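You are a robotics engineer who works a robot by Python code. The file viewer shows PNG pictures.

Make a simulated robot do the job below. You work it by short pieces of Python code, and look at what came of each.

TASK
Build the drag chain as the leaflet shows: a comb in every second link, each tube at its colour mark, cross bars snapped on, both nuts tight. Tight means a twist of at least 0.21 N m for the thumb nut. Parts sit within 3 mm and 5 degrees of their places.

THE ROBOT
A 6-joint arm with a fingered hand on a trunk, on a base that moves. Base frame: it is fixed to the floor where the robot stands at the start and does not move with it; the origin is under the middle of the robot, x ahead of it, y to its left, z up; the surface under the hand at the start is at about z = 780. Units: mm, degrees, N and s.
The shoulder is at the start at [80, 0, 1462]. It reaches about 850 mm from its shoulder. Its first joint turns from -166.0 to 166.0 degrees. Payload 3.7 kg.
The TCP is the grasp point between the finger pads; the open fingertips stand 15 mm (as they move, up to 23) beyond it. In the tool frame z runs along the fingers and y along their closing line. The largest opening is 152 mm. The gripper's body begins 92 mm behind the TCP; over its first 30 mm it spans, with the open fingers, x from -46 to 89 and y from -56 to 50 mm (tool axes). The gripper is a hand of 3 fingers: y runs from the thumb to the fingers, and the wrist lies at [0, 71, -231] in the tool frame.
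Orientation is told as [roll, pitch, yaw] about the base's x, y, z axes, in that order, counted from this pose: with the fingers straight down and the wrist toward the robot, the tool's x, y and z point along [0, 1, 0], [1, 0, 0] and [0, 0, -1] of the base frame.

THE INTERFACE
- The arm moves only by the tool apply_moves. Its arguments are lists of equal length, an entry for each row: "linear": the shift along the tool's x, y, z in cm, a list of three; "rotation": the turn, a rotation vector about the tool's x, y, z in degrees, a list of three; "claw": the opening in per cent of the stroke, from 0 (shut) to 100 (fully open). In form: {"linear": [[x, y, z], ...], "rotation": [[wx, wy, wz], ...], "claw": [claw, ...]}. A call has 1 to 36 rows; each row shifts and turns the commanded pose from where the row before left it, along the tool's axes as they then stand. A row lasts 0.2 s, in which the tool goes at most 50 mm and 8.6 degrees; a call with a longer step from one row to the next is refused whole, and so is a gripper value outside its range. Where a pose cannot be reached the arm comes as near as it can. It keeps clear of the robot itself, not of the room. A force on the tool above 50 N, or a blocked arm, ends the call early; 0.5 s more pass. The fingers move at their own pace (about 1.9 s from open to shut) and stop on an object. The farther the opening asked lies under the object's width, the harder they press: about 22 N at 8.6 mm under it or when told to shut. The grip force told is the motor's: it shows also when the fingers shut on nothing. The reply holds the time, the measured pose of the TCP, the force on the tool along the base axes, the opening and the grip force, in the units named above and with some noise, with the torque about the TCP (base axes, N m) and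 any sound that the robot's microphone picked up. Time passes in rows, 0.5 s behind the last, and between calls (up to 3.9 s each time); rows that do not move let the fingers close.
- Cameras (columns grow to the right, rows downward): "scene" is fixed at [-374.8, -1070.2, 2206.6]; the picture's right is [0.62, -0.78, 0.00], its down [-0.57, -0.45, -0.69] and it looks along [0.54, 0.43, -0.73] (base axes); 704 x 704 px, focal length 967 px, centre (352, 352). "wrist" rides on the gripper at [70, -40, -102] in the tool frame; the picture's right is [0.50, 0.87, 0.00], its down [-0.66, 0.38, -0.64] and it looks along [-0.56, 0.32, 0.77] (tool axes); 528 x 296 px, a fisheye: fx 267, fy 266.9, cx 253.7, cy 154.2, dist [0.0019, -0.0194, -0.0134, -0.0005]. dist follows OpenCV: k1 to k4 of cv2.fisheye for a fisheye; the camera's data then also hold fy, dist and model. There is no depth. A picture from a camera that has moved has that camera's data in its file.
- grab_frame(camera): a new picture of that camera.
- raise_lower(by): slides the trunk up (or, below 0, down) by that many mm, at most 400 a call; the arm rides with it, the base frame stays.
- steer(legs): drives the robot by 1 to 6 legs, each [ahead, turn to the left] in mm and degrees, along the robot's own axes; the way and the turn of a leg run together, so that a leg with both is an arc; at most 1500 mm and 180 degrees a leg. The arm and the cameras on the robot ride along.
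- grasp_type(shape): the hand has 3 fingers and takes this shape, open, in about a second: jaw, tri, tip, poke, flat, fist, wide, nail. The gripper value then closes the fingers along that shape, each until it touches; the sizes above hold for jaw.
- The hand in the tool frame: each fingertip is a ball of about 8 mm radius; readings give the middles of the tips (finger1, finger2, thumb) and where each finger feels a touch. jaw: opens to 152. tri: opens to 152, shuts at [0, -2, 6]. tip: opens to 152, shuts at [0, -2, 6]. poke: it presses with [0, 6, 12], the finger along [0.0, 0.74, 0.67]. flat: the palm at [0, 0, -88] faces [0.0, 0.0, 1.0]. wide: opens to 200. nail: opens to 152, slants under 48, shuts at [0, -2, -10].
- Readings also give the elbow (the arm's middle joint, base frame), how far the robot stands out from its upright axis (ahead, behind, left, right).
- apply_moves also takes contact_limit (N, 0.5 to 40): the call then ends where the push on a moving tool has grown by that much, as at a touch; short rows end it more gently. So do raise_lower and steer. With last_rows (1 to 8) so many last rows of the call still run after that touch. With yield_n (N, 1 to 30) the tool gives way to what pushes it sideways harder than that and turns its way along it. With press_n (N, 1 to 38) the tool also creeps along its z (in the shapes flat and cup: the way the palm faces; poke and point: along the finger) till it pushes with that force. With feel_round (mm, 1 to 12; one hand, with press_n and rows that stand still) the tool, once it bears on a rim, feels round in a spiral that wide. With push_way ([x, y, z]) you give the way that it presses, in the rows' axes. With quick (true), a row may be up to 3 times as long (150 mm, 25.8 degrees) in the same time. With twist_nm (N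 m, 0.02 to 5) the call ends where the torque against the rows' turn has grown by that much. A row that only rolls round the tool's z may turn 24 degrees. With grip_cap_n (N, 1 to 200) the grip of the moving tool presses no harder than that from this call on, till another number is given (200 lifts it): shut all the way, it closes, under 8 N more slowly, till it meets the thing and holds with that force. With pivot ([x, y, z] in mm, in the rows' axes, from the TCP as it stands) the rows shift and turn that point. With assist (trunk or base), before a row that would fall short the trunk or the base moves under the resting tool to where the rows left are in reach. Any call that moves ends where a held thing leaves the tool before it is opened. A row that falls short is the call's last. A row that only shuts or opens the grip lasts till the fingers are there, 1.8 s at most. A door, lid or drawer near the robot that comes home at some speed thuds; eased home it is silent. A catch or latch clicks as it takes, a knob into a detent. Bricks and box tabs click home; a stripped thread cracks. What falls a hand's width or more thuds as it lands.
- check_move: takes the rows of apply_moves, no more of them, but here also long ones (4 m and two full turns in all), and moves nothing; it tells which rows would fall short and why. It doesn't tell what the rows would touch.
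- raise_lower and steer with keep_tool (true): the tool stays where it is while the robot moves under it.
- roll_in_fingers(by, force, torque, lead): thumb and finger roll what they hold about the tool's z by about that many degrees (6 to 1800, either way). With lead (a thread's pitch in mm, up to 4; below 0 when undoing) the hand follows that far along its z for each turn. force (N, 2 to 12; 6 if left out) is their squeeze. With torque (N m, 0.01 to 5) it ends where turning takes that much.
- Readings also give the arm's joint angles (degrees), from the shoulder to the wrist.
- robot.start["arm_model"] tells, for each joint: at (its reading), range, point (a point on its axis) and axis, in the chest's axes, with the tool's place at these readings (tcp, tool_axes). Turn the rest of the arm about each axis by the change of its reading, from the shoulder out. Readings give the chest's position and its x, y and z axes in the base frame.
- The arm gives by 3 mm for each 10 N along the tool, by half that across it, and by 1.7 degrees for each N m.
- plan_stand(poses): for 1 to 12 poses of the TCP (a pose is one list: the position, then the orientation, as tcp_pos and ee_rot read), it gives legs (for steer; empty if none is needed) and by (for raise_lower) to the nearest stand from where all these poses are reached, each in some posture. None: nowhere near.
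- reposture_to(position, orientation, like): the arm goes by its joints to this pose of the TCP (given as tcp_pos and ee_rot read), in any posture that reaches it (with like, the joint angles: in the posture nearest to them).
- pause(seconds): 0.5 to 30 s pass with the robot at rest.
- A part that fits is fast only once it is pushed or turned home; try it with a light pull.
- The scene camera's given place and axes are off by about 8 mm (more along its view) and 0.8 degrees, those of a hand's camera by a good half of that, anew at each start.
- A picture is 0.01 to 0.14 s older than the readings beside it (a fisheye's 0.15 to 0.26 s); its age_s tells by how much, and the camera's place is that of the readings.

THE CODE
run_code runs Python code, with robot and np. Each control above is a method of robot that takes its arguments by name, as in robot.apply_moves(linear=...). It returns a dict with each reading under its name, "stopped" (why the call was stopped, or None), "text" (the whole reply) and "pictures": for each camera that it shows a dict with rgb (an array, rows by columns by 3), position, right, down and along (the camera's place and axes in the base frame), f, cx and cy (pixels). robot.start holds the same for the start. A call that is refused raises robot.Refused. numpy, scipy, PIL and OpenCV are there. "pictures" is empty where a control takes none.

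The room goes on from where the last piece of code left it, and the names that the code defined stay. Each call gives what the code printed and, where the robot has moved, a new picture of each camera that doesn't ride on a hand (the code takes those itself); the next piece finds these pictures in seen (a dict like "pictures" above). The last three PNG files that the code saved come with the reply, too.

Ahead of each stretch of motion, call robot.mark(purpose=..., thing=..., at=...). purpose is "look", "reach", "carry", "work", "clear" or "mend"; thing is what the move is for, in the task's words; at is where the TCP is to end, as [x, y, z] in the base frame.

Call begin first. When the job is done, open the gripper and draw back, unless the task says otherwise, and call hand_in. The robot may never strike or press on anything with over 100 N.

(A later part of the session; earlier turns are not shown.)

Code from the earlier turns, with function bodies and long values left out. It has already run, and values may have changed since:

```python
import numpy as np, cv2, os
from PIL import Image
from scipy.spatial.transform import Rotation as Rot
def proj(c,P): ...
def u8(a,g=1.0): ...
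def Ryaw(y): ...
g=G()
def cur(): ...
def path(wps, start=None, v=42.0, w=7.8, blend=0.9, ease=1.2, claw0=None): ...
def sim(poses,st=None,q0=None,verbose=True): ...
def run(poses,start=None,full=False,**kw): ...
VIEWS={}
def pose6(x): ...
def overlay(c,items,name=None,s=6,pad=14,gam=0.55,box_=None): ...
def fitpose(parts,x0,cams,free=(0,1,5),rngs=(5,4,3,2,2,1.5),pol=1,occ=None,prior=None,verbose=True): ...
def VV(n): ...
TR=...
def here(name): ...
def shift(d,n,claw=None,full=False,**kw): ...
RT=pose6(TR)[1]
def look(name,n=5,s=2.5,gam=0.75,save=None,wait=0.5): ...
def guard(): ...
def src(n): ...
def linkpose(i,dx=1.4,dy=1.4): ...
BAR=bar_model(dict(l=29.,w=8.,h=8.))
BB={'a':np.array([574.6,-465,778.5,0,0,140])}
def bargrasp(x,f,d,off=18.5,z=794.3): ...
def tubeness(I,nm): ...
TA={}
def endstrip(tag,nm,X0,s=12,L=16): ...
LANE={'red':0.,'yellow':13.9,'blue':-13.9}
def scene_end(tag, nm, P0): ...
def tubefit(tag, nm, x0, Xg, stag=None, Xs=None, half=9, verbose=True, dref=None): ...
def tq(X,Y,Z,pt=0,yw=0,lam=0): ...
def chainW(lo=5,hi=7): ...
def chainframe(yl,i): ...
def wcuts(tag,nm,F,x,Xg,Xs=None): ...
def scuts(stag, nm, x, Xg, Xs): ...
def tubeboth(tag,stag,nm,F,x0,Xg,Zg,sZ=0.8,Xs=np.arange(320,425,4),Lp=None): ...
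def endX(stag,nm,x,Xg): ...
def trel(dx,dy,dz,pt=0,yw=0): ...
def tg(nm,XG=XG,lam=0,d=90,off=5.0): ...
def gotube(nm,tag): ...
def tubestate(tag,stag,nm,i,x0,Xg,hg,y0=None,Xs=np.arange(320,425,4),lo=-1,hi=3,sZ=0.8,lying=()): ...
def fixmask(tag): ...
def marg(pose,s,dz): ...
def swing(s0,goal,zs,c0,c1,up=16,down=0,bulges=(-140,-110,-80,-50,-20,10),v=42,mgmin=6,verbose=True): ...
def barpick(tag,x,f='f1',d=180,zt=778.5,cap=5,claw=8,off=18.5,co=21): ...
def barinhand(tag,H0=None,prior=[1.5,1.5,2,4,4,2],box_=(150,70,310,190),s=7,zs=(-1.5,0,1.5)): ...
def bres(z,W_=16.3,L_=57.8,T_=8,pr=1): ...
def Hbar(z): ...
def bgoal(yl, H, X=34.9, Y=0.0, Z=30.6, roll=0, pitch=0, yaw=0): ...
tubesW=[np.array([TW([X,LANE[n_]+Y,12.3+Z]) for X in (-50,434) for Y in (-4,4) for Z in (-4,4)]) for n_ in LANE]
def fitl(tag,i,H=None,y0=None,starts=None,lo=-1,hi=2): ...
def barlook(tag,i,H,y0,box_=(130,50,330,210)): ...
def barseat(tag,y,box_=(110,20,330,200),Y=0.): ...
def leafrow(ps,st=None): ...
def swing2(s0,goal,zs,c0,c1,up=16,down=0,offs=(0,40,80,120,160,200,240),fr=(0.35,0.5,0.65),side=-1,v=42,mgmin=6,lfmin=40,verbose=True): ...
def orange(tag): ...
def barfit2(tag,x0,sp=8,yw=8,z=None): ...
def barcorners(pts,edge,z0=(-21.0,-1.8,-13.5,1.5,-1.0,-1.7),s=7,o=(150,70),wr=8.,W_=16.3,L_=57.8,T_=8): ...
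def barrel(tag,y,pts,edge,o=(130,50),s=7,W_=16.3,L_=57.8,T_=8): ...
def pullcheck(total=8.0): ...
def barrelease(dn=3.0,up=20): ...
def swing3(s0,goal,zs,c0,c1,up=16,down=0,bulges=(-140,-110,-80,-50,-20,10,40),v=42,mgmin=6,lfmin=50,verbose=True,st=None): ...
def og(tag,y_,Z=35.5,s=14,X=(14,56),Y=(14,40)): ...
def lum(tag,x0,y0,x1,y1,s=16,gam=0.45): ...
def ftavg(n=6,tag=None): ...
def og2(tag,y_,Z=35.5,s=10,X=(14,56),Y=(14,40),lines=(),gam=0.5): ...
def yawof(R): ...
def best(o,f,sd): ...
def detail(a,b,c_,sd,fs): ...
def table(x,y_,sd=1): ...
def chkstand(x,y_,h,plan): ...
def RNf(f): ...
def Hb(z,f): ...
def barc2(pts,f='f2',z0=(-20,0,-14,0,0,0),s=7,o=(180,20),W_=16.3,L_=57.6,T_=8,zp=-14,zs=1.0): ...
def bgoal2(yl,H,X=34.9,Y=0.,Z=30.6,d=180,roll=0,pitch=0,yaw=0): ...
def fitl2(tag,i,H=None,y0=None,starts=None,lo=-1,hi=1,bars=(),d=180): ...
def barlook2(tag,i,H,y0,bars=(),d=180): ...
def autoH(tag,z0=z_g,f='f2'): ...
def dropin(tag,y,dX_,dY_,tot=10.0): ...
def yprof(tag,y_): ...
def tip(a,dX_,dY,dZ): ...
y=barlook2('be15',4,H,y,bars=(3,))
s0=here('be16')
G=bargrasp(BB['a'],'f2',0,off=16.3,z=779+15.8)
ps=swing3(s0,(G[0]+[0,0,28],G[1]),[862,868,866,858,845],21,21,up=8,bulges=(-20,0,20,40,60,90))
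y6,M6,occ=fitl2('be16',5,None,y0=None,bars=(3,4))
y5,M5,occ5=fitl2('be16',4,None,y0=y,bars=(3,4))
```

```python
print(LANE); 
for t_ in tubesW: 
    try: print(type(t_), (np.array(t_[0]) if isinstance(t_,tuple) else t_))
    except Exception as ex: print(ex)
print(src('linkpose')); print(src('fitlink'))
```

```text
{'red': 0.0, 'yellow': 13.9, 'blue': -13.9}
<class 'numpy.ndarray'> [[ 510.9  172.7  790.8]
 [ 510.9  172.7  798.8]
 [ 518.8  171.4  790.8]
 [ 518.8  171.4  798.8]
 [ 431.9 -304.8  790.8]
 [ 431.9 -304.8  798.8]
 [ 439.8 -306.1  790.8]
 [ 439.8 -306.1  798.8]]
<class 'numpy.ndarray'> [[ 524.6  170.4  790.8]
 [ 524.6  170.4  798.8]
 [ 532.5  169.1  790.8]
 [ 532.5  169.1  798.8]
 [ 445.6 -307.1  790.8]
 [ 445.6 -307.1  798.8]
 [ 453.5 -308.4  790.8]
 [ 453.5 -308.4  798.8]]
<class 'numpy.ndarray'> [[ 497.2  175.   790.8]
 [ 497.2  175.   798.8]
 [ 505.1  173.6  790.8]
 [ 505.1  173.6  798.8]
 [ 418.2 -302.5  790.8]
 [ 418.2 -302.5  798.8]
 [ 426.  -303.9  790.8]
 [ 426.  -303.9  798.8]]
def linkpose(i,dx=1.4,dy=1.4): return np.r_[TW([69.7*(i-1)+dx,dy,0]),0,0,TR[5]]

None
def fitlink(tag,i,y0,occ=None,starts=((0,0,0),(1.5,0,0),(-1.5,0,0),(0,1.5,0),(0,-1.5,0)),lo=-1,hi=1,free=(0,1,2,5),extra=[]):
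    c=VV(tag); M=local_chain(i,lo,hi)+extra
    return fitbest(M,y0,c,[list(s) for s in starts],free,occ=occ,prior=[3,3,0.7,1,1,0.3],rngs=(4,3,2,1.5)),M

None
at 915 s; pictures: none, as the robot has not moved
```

```python
def ringview(tag,t0,Q0,Xs,box_,s=14,Zc=12.3,rad=5,wall=439.6,gam=0.8):
    c=VV(tag); x0,y0,x1,y1=box_
    im=np.ascontiguousarray(cv2.resize(u8(VIEWS[tag]['rgb'][y0:y1,x0:x1],gam),None,fx=s,fy=s,interpolation=cv2.INTER_CUBIC))
    def dr(P,col):
        uv=(proj(c,t0+np.array(P,float)@Q0.T)-[x0,y0]+0.5)*s
        for u,v in uv: cv2.circle(im,(int(u),int(v)),1,col,-1)
    a=np.linspace(0,2*np.pi,50)
    for n,Y in LANE.items():
        for X,col in zip(Xs,[(0,255,0),(255,255,255),(255,0,255),(0,0,0)]):
            dr(np.c_[np.full(50,X),Y+rad*np.cos(a),Zc+rad*np.sin(a)],col)
    if wall:
        for Z in (0,4,35.5):
            dr(np.c_[np.full(60,wall),np.linspace(-20,20,60),np.full(60,Z)],(0,255,255))
    return im
t0,Q0=chainframe(y5,5)
Image.fromarray(ringview('be16',t0,Q0,(428,432,436),(385,40,475,130))).save('a.png')
Image.fromarray(ringview('be16',t0,Q0,(),(385,40,475,130),wall=None)).save('b.png')
```

```text
at 915 s; pictures: a.png, b.png
```

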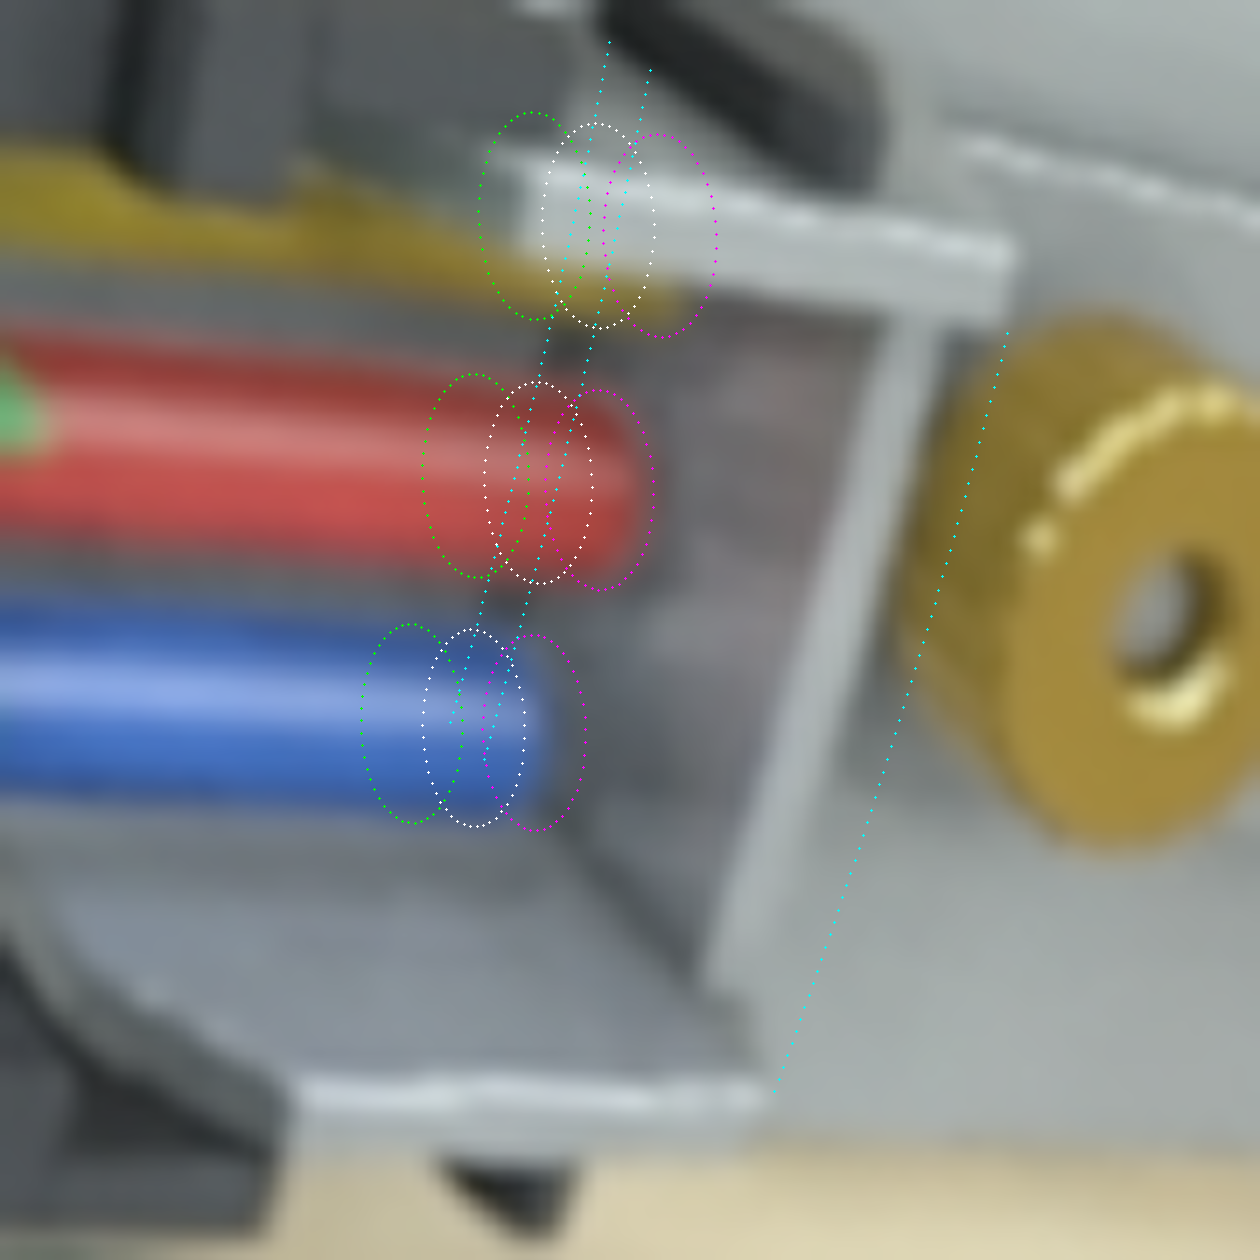

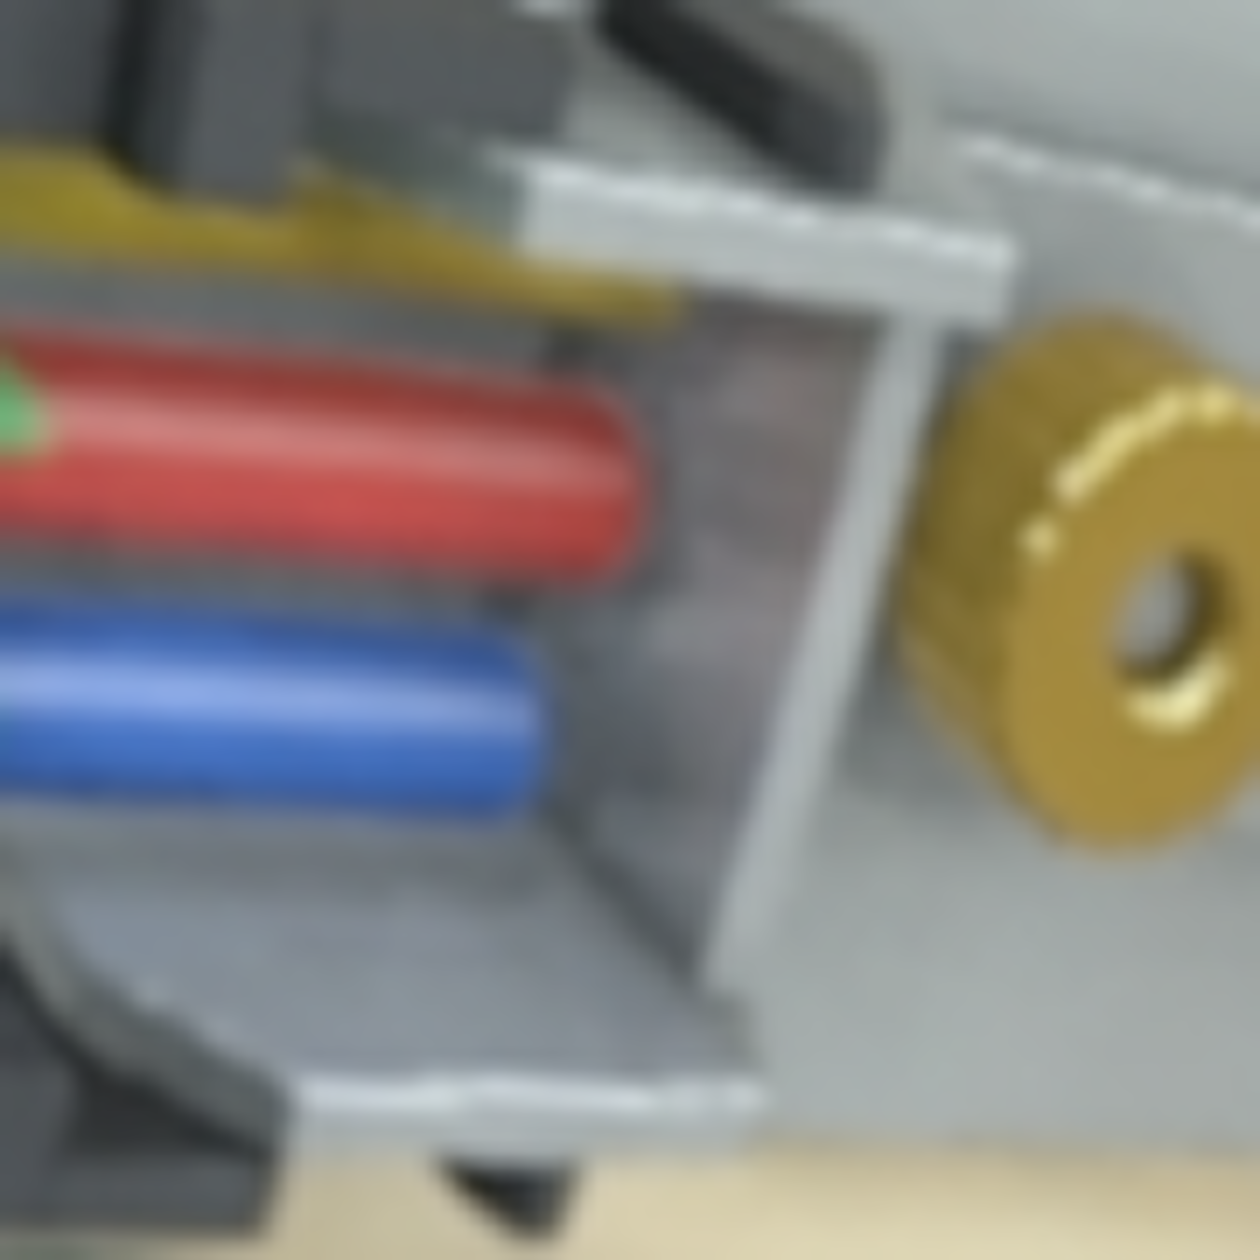

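```python
s0=here('be16'); p,R=s0; ty,Qy=pose6(y5); tips=VIEWS['be16']['tips'] if 'tips' in VIEWS['be16'] else VV('be16')['tips']
tl=(p+tips@R.T-ty)@Qy; print(tl.round(1))
# level hand, f1-thumb line along the chain
dv=tl[0]-tl[2]; yawe=np.degrees(np.arctan2(dv[1],dv[0])); print('yaw err',yawe)
R1=Ryaw(np.degrees(np.arctan2(R[1,1],R[0,1]))-yawe)
mid=(tips[0]+tips[2])/2
def tcp_at(X,Y,Z): return ty+Qy@np.array([X,Y,Z])-R1@mid
print(((tcp_at(34,-10.3,29)+tips@R1.T-ty)@Qy).round(1))
ps=path([(tcp_at(34,-10.3,44),R1,22),(tcp_at(34,-10.3,30),R1,22)],start=s0,v=6,w=2.5,blend=0.5,ease=0.8)
q,bad=sim(ps)
for p_,R_,c_ in ps: print(((p_+R_@mid-ty)@Qy).round(1))
```

```text
[[ 56.3  -9.   55.2]
 [ 33.3 -43.6  55.7]
 [ 13.8  -7.1  55.2]]
yaw err -2.6409203734669577
[[ 55.3 -10.3  29.1]
 [ 33.9 -45.9  29.2]
 [ 12.7 -10.3  28.9]]
Traceback (most recent call last):
  File "code452", line 10, in <module>
    q,bad=sim(ps)
          ~~~^^^^
  File "code6", line 64, in sim
    s=ik_all(p,R,st)
  File "code4", line 44, in ik_all
    q=np.array([q1,q2,0,q4,0,0,0.]); _,R00,J,_P=fkj(q)
                                                ~~~^^^
  File "code4", line 10, in fkj
    Ri=rodr(AXn[i],np.radians(q[i]-Q0[i]))
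                                   ~~^^^
IndexError: index 3 is out of bounds for axis 0 with size 3
at 915 s; pictures: none, as the robot has not moved
```

```python
Qc5=Q0; tc5=t0
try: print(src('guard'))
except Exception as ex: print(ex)
guard(); print(Q0)
print([j['at'] for j in robot.start['arm_model']['joints']] if 'joints' in robot.start['arm_model'] else robot.start['arm_model'])
```

```text
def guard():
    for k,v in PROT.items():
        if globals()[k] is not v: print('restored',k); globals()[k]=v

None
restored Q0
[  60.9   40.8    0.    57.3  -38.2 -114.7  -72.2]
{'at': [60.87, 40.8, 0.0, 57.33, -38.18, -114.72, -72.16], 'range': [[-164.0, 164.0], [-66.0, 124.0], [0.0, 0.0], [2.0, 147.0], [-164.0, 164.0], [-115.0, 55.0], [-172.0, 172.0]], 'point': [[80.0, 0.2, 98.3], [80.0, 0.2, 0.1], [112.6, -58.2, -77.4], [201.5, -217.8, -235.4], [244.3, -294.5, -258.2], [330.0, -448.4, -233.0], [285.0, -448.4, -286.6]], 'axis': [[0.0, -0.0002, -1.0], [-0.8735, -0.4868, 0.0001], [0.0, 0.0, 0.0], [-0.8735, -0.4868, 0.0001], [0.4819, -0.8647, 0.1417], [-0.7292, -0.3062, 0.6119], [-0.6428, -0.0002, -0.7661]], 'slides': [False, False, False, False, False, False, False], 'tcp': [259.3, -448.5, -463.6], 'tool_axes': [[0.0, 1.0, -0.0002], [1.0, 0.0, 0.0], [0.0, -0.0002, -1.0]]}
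at 915 s; pictures: none, as the robot has not moved
```

```python
q,bad=sim(ps); assert not bad
for p_,R_,c_ in ps: print(((p_+R_@mid-ty)@Qy).round(1))
ps=path([(tcp_at(34,-9.5,45),R1,22),(tcp_at(34,-9.8,31),R1,22)],start=s0,v=6,w=2.5,blend=0.5,ease=0.8)
robot.mark(purpose='reach',thing='blue tube',at=tcp_at(34,-10.3,25).round(1).tolist())
r=run(ps,start=s0,contact_limit=2)
c=look('tb1'); y5,M5,occ5=fitl2('tb1',5,None,y0=y5,bars=(4,5),starts=[(dx,dy,0) for dx in (-1,0,1) for dy in (-1,0,1)])
p,R=here('tb1'); ty,Qy=pose6(y5); print(((p+c['tips']@R.T-ty)@Qy).round(1), g.last.get('mean force'))
overlay(VV('tb1'),[(M5,pose6(y5),occ5)],'a.png',s=4,box_=(110,0,500,200))
tc5,Qc5=chainframe(y5,5)
Image.fromarray(ringview('tb1',tc5,Qc5,(428,432,436),(405,40,495,130))).save('b.png')
```

```text
rows 6 margin 15 maxdq 2 leaflet 284 armlow 1013 end [96.0, -22.0, 106.0, 37.0, -98.0, 70.0]  
[34.8 -8.6 52.3]
[34.3 -9.6 47.6]
[ 34.  -10.2  42.8]
[ 34.  -10.3  37.9]
[ 34.  -10.3  32.9]
[ 34.  -10.3  30. ]
STOP: None time_s 916.4 | tcp_pos [432.8, -183.8, 819.4] | ee_rot [-0.2, -0.1, -129.5] | force [0.2, 0.1, -0.4] | ft_torque [0.03, 0.02, 0.0] | opening 34.7 | grasp_force 0.0 | fingertips [[21.6, 12.9, 6.1], [-20.3, 12.5, 6.2], [-0.6, -25.6, 5.8]] | joint angles [96.6, -22.3, 0.0, 105.9, 37.3, -98.1, 70.1] | chest position [244.8, -146.5, 1443.2]
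   > joints allow a turn about the tool's z of: [70.0, -30.0]
  score 0.273 [0.35, 0.35, 0.7, 0.0, 0.0, 0.02]
  score 0.272 [0.4, 0.32, 0.61, 0.0, 0.0, 0.02]
  score 0.266 [0.34, 0.35, 0.66, 0.0, 0.0, 0.03]
  score 0.266 [0.44, 0.25, 0.38, 0.0, 0.0, 0.06]
[[ 56.5  -9.4  31.2]
 [ 35.1 -45.5  31.1]
 [ 12.1  -9.3  31.6]] [0.36, -0.03, -0.42]
at 917 s; pictures: scene, a.png, b.png
```

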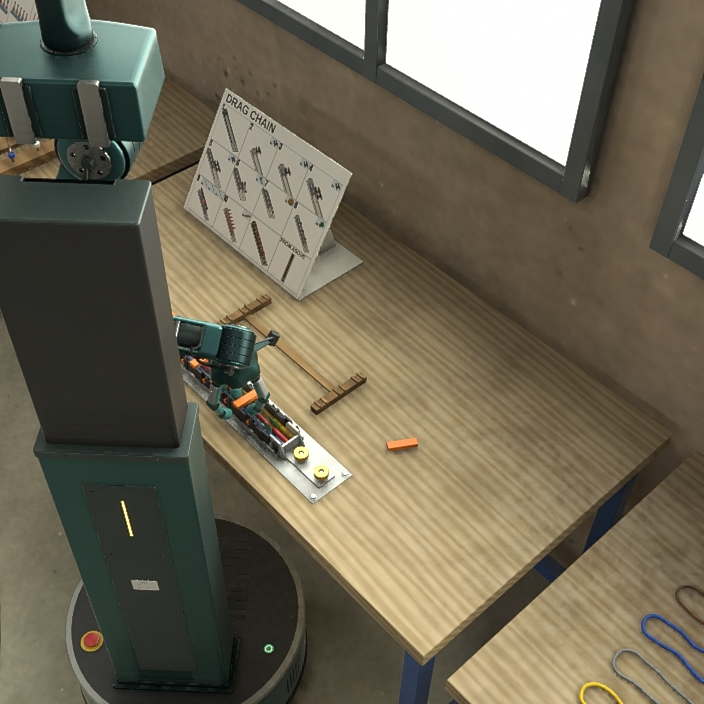

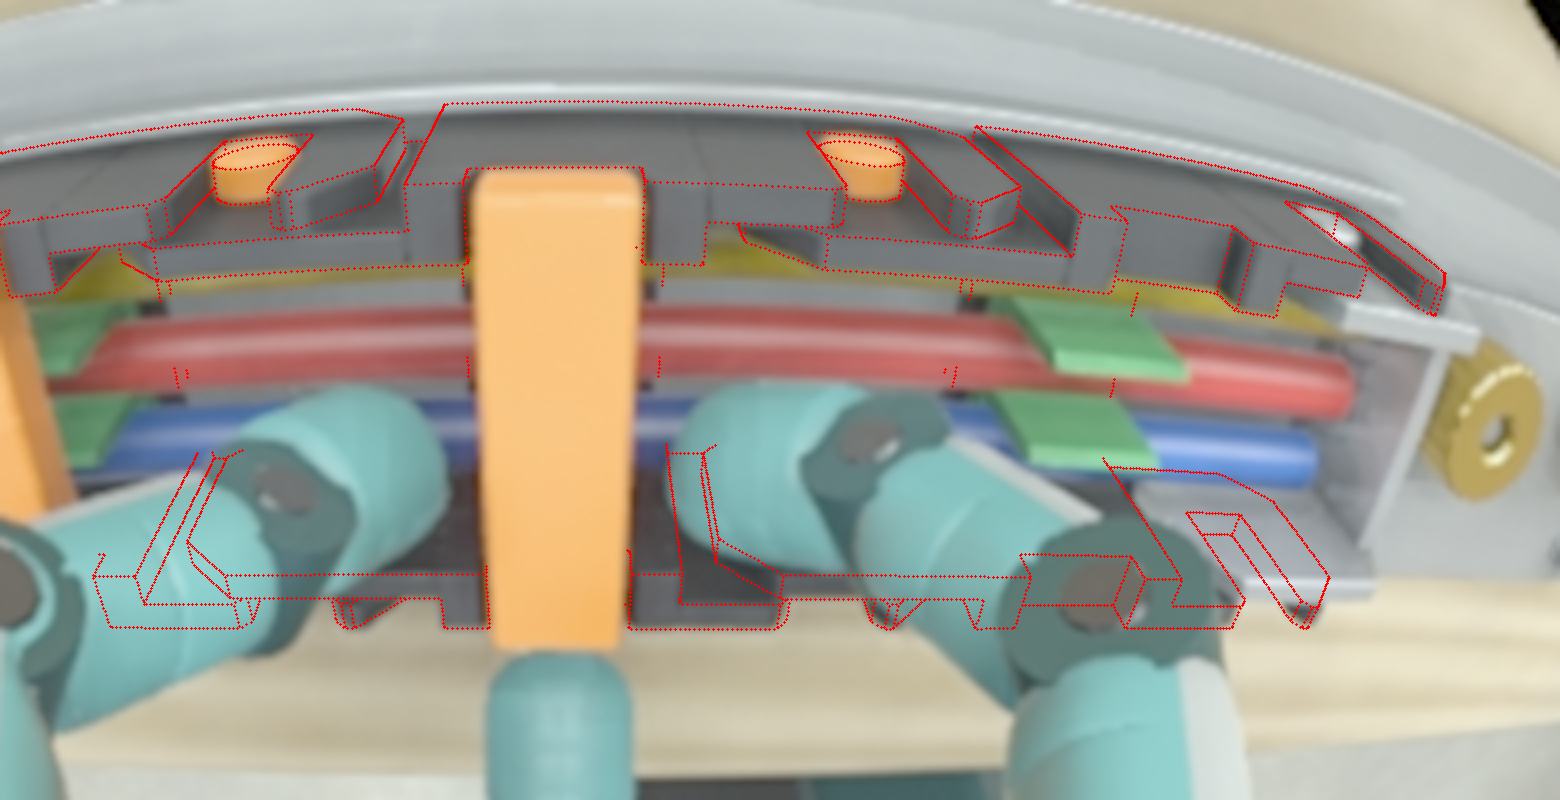

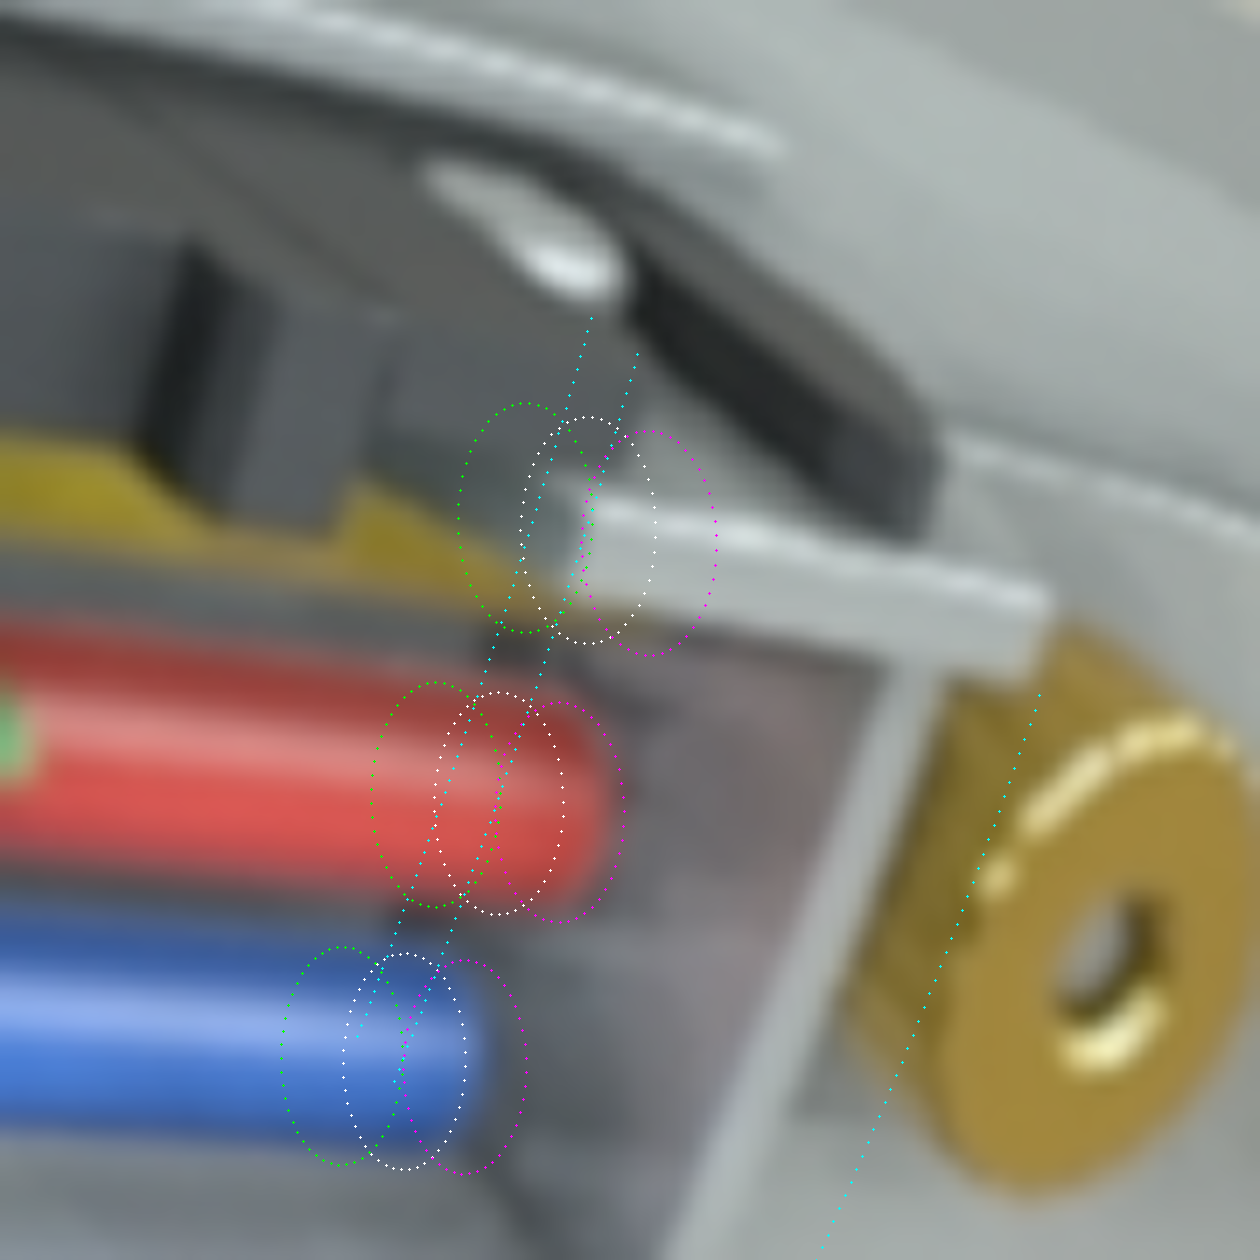

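```python
s0=here('tb1'); p,R=s0
ds=[(-0.3,-0.6,-2),(-0.5,-0.9,-3.8),(-0.5,-0.9,-5)]+[(-0.5,-0.9,-z) for z in np.arange(5.8,11,0.8)]
ps=[(p+Qy@np.array(d),R,22) for d in ds]; sim(ps)
r=run(ps,start=s0,contact_limit=1.5)
c=look('tb2'); y5,M5,occ5=fitl2('tb2',5,None,y0=y5,bars=(4,5),starts=[(dx,dy,0) for dx in (-1,0,1) for dy in (-1,0,1)])
p,R=here('tb2'); ty,Qy=pose6(y5); print(((p+c['tips']@R.T-ty)@Qy).round(1), g.last.get('mean force'), g.last.get('touch'))
overlay(VV('tb2'),[(M5,pose6(y5),occ5)],'a.png',s=4,box_=(110,0,500,200))
tc5,Qc5=chainframe(y5,5)
Image.fromarray(ringview('tb2',tc5,Qc5,(428,432,436),(410,80,490,140))).save('b.png')
```

```text
rows 10 margin 17 maxdq 1 leaflet 280 armlow 1005 end [97.0, -22.0, 103.0, 37.0, -96.0, 69.0]  
STOP: stopped in row 4: the force on the tool changed by as much as was asked; the commanded pose now lies on the row's line, as far along as the tool got time_s 918.2 | tcp_pos [431.8, -184.2, 816.7] | ee_rot [-0.1, -0.1, -129.5] | force [-0.7, -0.2, 1.2] | ft_torque [-0.06, -0.01, 0.0] | opening 34.1 | grasp_force 0.1 | fingertips [[21.0, 12.7, 5.9], [-20.3, 12.5, 6.2], [-0.6, -25.6, 5.8]] | joint angles [97.1, -22.3, 0.0, 105.2, 37.1, -97.8, 69.2] | chest position [244.7, -146.5, 1443.2]
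   > touch: [[18.8, 13.0, 14.7], -, -]
   > joints allow a turn about the tool's z of: [70.0, -30.0]
   > stopped in row 4: the force on the tool changed by as much as was asked; the commanded pose now lies on the row's line, as far along as the tool got
  score 0.262 [0.91, -1.31, -1.09, 0.0, 0.0, -0.04]
  score 0.261 [0.82, -1.19, -0.93, 0.0, 0.0, -0.1]
  score 0.261 [0.74, -1.1, -0.82, 0.0, 0.0, -0.12]
  score 0.259 [0.77, -1.14, -0.89, 0.0, 0.0, -0.11]
[[ 56.2 -11.3  28.5]
 [ 35.3 -46.9  28.2]
 [ 12.2 -10.8  28.6]] [-0.13, 0.08, 1.68] [[18.6, 13.4, 14.2], None, None]
at 919 s; pictures: scene, a.png, b.png
```

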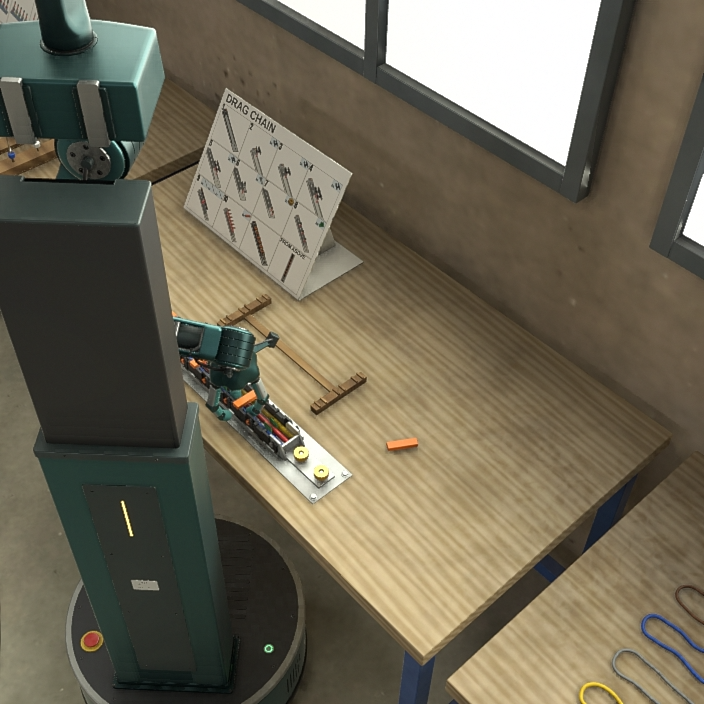

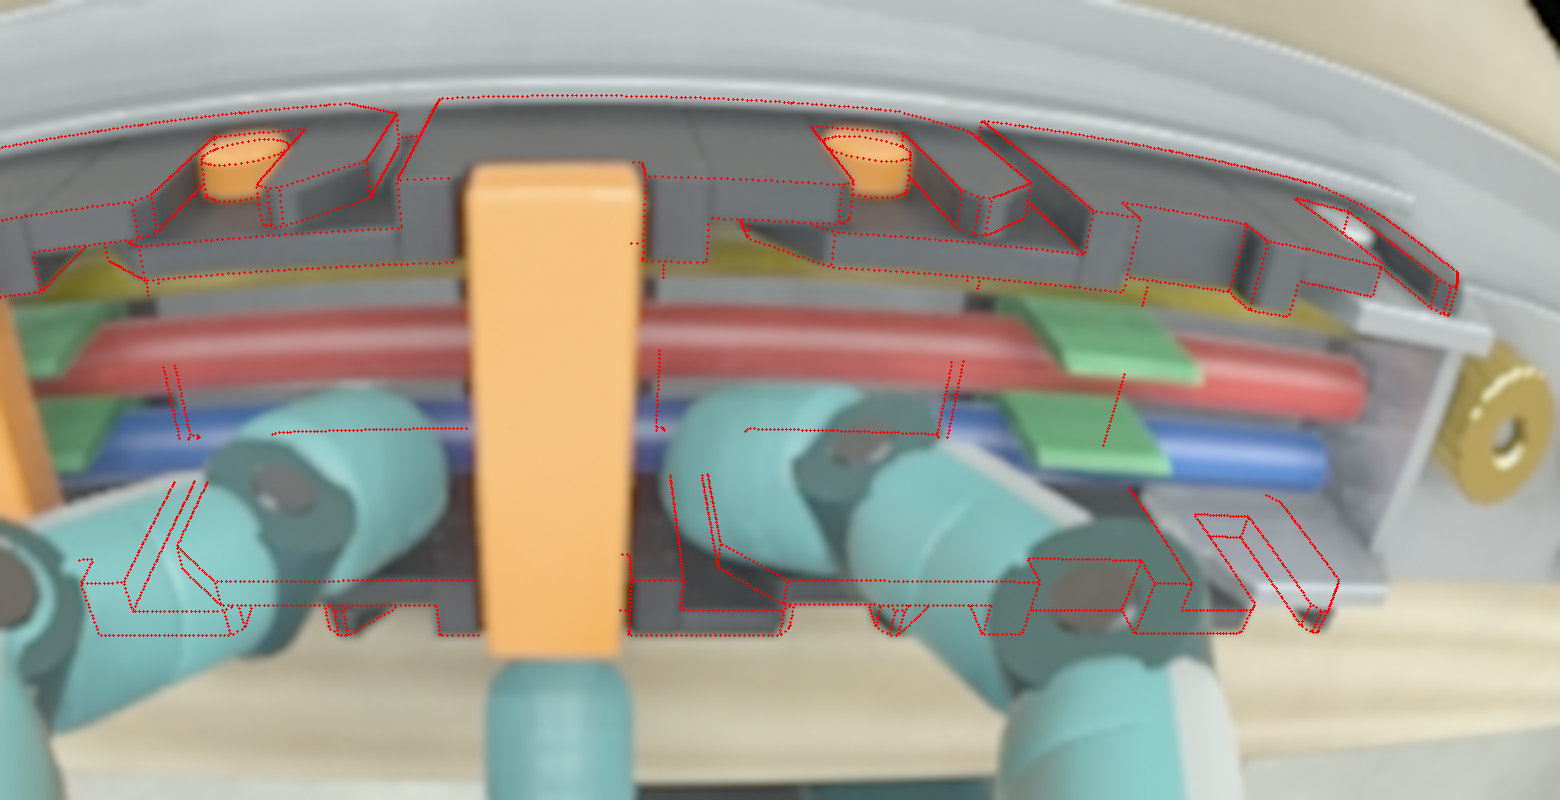

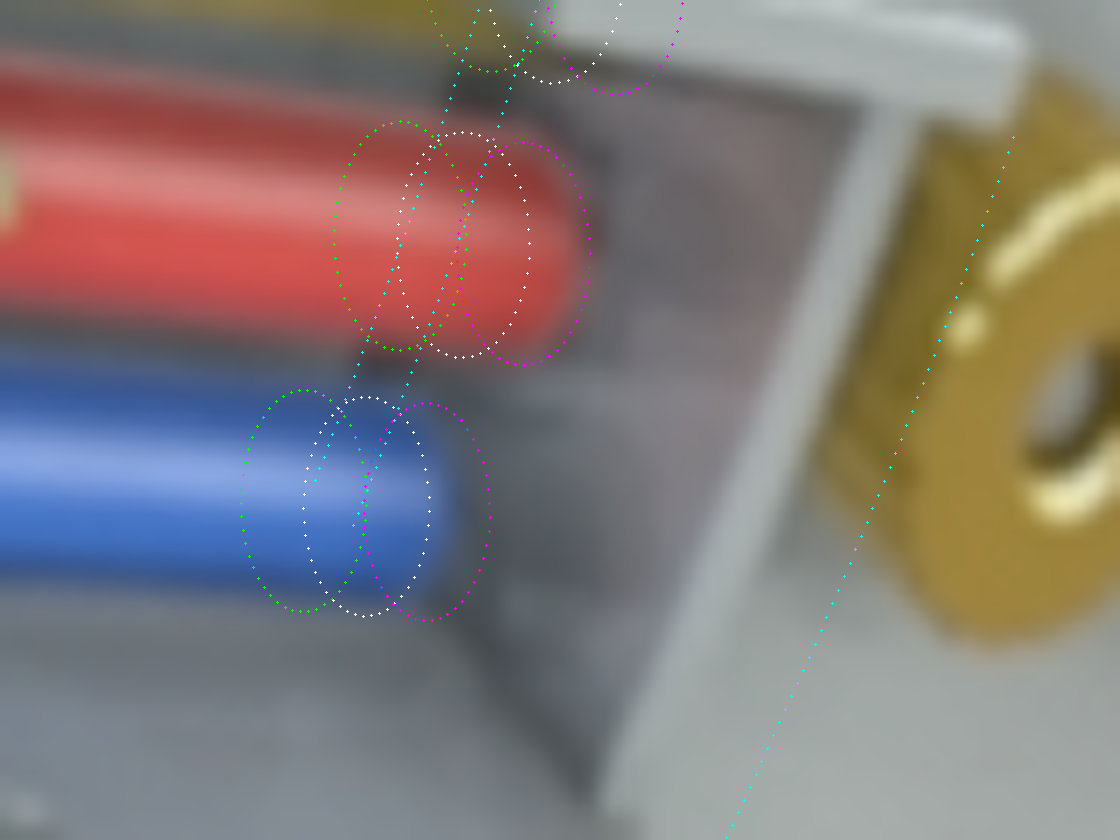

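```python
p,R=cur()
robot.mark(purpose='work',thing='blue tube',at=(p+Qy@np.array([2.6,0,0])).round(1).tolist())
r=shift(Qy@np.array([2.6,0.2,0]),4,press_n=2.2)
c=look('tb3'); y5,M5,occ5=fitl2('tb3',5,None,y0=y5,bars=(4,5),starts=[(dx,dy,0) for dx in (-1,0,1) for dy in (-1,0,1)])
p,R=here('tb3'); ty,Qy=pose6(y5); print(((p+c['tips']@R.T-ty)@Qy).round(1), g.last.get('mean force'), g.last.get('touch'))
overlay(VV('tb3'),[(M5,pose6(y5),occ5)],'a.png',s=4,box_=(110,0,500,200))
tc5,Qc5=chainframe(y5,5)
Image.fromarray(ringview('tb3',tc5,Qc5,(428,432,436),(408,80,488,140))).save('b.png')
```

```text
STOP: None time_s 920.0 | tcp_pos [431.6, -185.6, 816.4] | ee_rot [-0.1, -0.1, -129.5] | force [-0.6, 0.6, 3.2] | ft_torque [-0.04, -0.04, -0.02] | opening 34.3 | grasp_force 0.0 | fingertips [[21.0, 12.7, 5.9], [-20.3, 12.5, 6.2], [-0.6, -25.6, 5.8]] | joint angles [97.4, -21.9, 0.0, 105.0, 37.0, -98.1, 69.0] | chest position [244.5, -146.3, 1443.2]
   > touch: [[19.3, 13.0, 15.7], -, -]
   > joints allow a turn about the tool's z of: [70.0, -30.0]
  score 0.266 [1.44, 1.31, 1.85, 0.0, 0.0, -0.12]
  score 0.266 [1.45, 1.31, 1.84, 0.0, 0.0, -0.11]
  score 0.262 [1.43, 1.25, 1.8, 0.0, 0.0, -0.07]
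  score 0.262 [1.45, 1.19, 1.78, 0.0, 0.0, -0.05]
[[ 58.7 -10.7  28.2]
 [ 37.8 -46.4  27.9]
 [ 14.7 -10.2  28.2]] [-0.4, 0.68, 2.29] [[18.8, 13.5, 16.3], None, None]
at 920 s; pictures: scene, a.png, b.png
```

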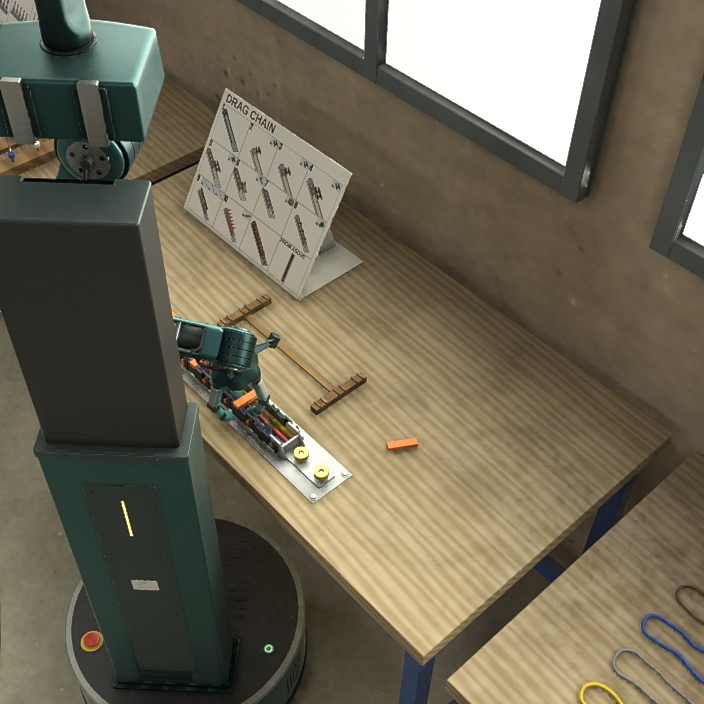

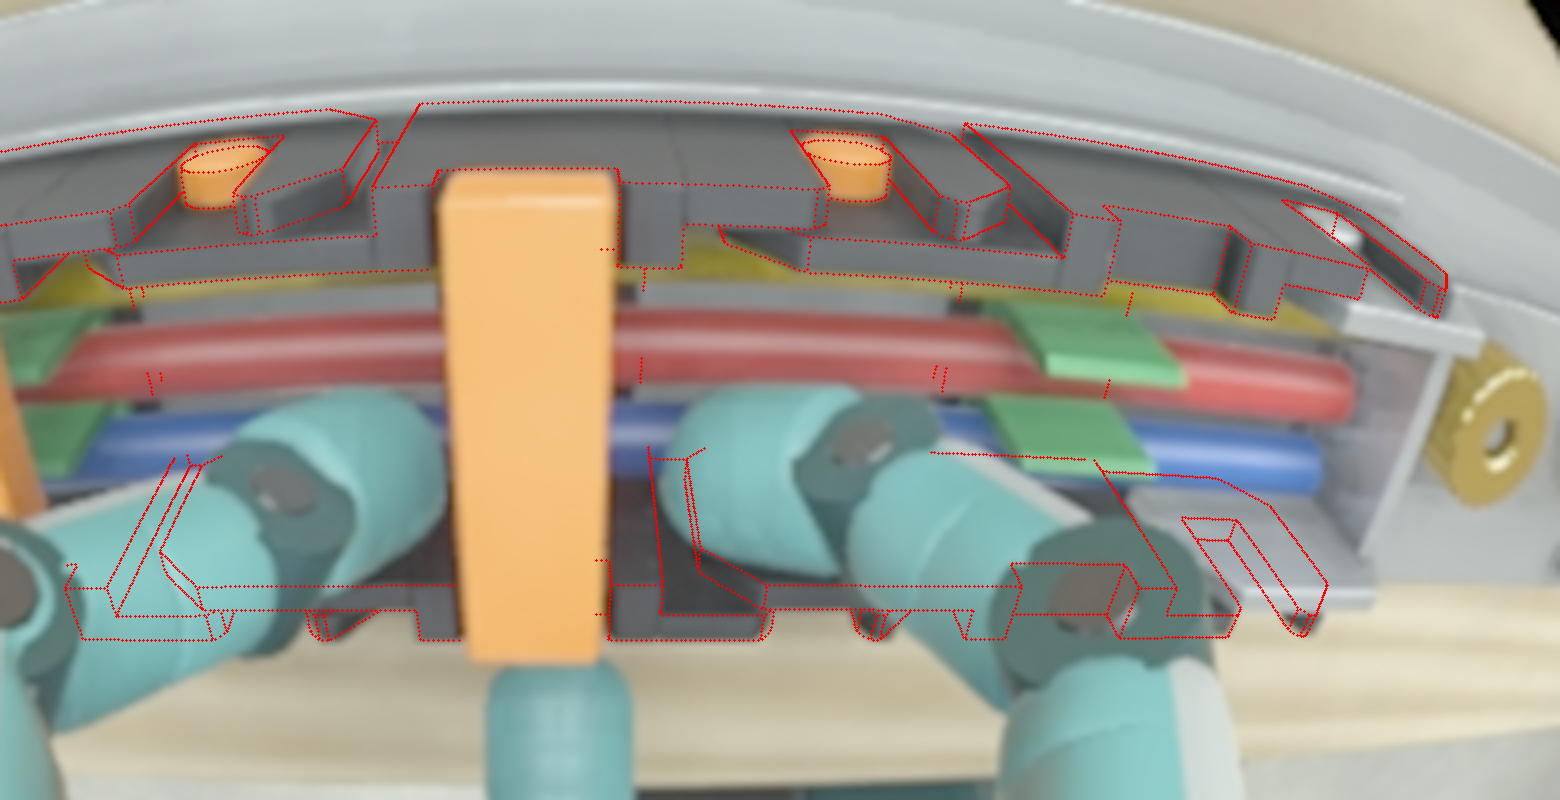

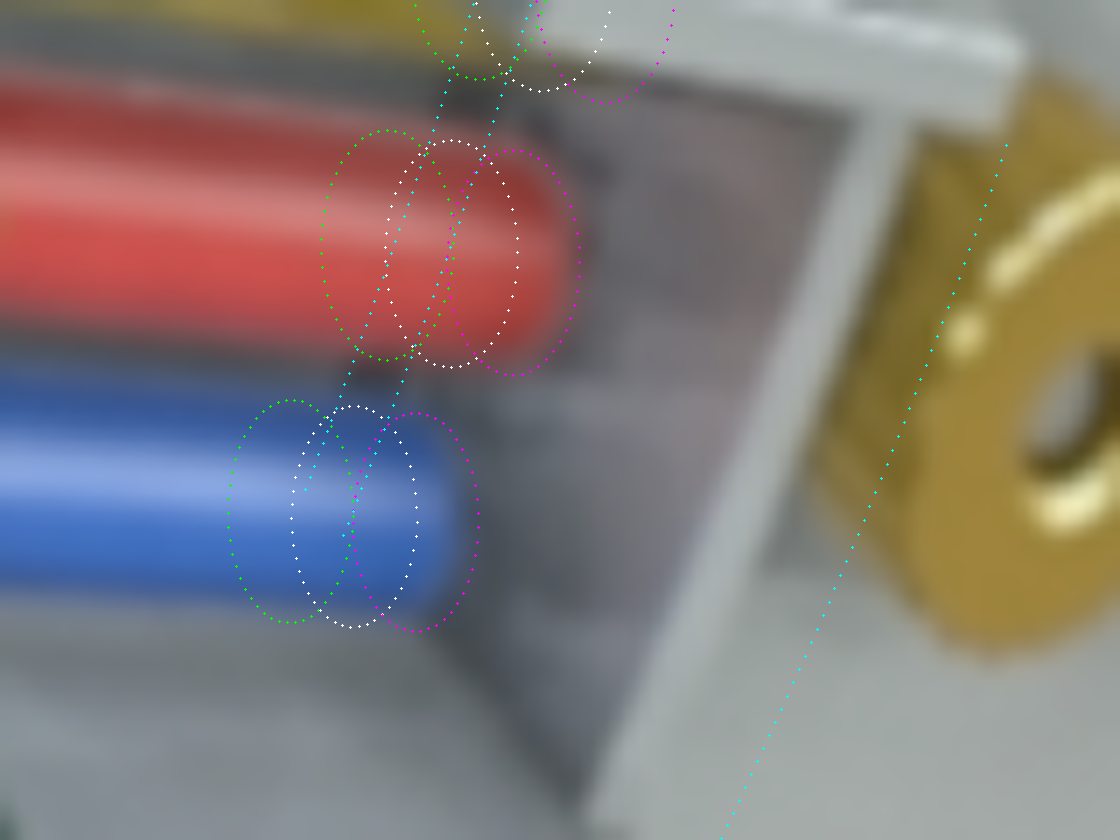

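```python
s0=here('tb3'); p,R=s0
lift=[(p+Qy@np.array(d),R,22) for d in [(0,0.2,3),(-0.6,0.8,9),(-1.2,1.5,19)]]
sim(lift)
G=bargrasp(BB['a'],'f2',0,off=16.3,z=779+15.8)
s1=(lift[-1][0],R)
ps2=swing3(s1,(G[0]+[0,0,28],G[1]),[864,869,866,858,845],22,21,up=16,bulges=(-20,0))
for p_,R_,c_ in lift+ps2: print(((p_-TR[:3])@RT).round(0))
robot.mark(purpose='clear',thing='blue tube',at=lift[-1][0].round(1).tolist())
r=run(lift,start=s0)
robot.mark(purpose='reach',thing='cross bar',at=G[0].round(1).tolist())
r=run(ps2,start=s1)
c=look('ba1'); xb=barfit2('ba1',BB['a'])
xz=fitpose(BAR,xb,[VV('ba1')],free=(0,1,2,5),rngs=(3,2),pol=0)
print(xb,xz)
overlay(VV('ba1'),[(BAR,pose6(xb))],'a.png',s=5,box_=(130,0,380,200))
```

```text
rows 3 margin 14 maxdq 2 leaflet 288 armlow 1015 end [97.0, -22.0, 110.0, 38.0, -101.0, 72.0]  
-20 rows 9 len 299 margin 12 col 108 leaf 294
0 rows 9 len 301 margin 12 col 108 leaf 290
best True -20
rows 9 margin 12 maxdq 15 leaflet 294 armlow 1022 end [100.0, 25.0, 51.0, 41.0, -76.0, 86.0]  
[318. -22.  38.]
[317. -22.  44.]
[317. -21.  54.]
[324. -13.  63.]
[345.   8.  80.]
[375.  36.  85.]
[407.  62.  83.]
[441.  85.  78.]
[475. 107.  70.]
[510. 126.  59.]
[545. 142.  46.]
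[560. 149.  40.]
STOP: None time_s 921.5 | tcp_pos [432.7, -184.9, 833.6] | ee_rot [-0.2, -0.1, -129.5] | force [0.4, 0.1, -0.6] | ft_torque [0.02, 0.02, 0.0] | opening 34.8 | grasp_force 0.1 | fingertips [[21.6, 12.1, 5.8], [-20.3, 12.5, 6.2], [-0.6, -25.6, 5.8]] | joint angles [96.8, -22.6, 0.0, 109.4, 37.5, -100.7, 71.8] | chest position [244.8, -146.4, 1443.2]
   > joints allow a turn about the tool's z of: [70.0, -30.0]
STOP: None time_s 924.5 | tcp_pos [561.0, -454.4, 819.7] | ee_rot [0.0, 0.1, -159.9] | force [-0.6, -0.9, 0.2] | ft_torque [-0.02, 0.02, 0.0] | opening 32.0 | grasp_force 0.0 | fingertips [[22.4, 11.6, 6.0], [-20.3, 12.5, 6.2], [-0.6, -25.6, 5.8]] | joint angles [100.3, 25.3, 0.0, 50.3, 41.5, -75.3, 85.1] | chest position [244.9, -146.4, 1443.2]
   > joints allow a turn about the tool's z of: [70.0, -30.0]
  0.82 [ 573.8 -467.1  778.5  139.9]
  0.82 [ 573.8 -467.1  778.5  139.9]
  0.82 [ 573.8 -467.1  778.5  139.9]
  0.82 [ 573.8 -467.1  778.5  139.9]
fit [574.11, -467.36, 779.47, 0.0, 0.0, 139.89] n 160 med 0.16 in 0.94
[ 573.8 -467.1  778.5    0.     0.   139.9] [ 574.1 -467.4  779.5    0.     0.   139.9]
at 925 s; pictures: scene, a.png
```

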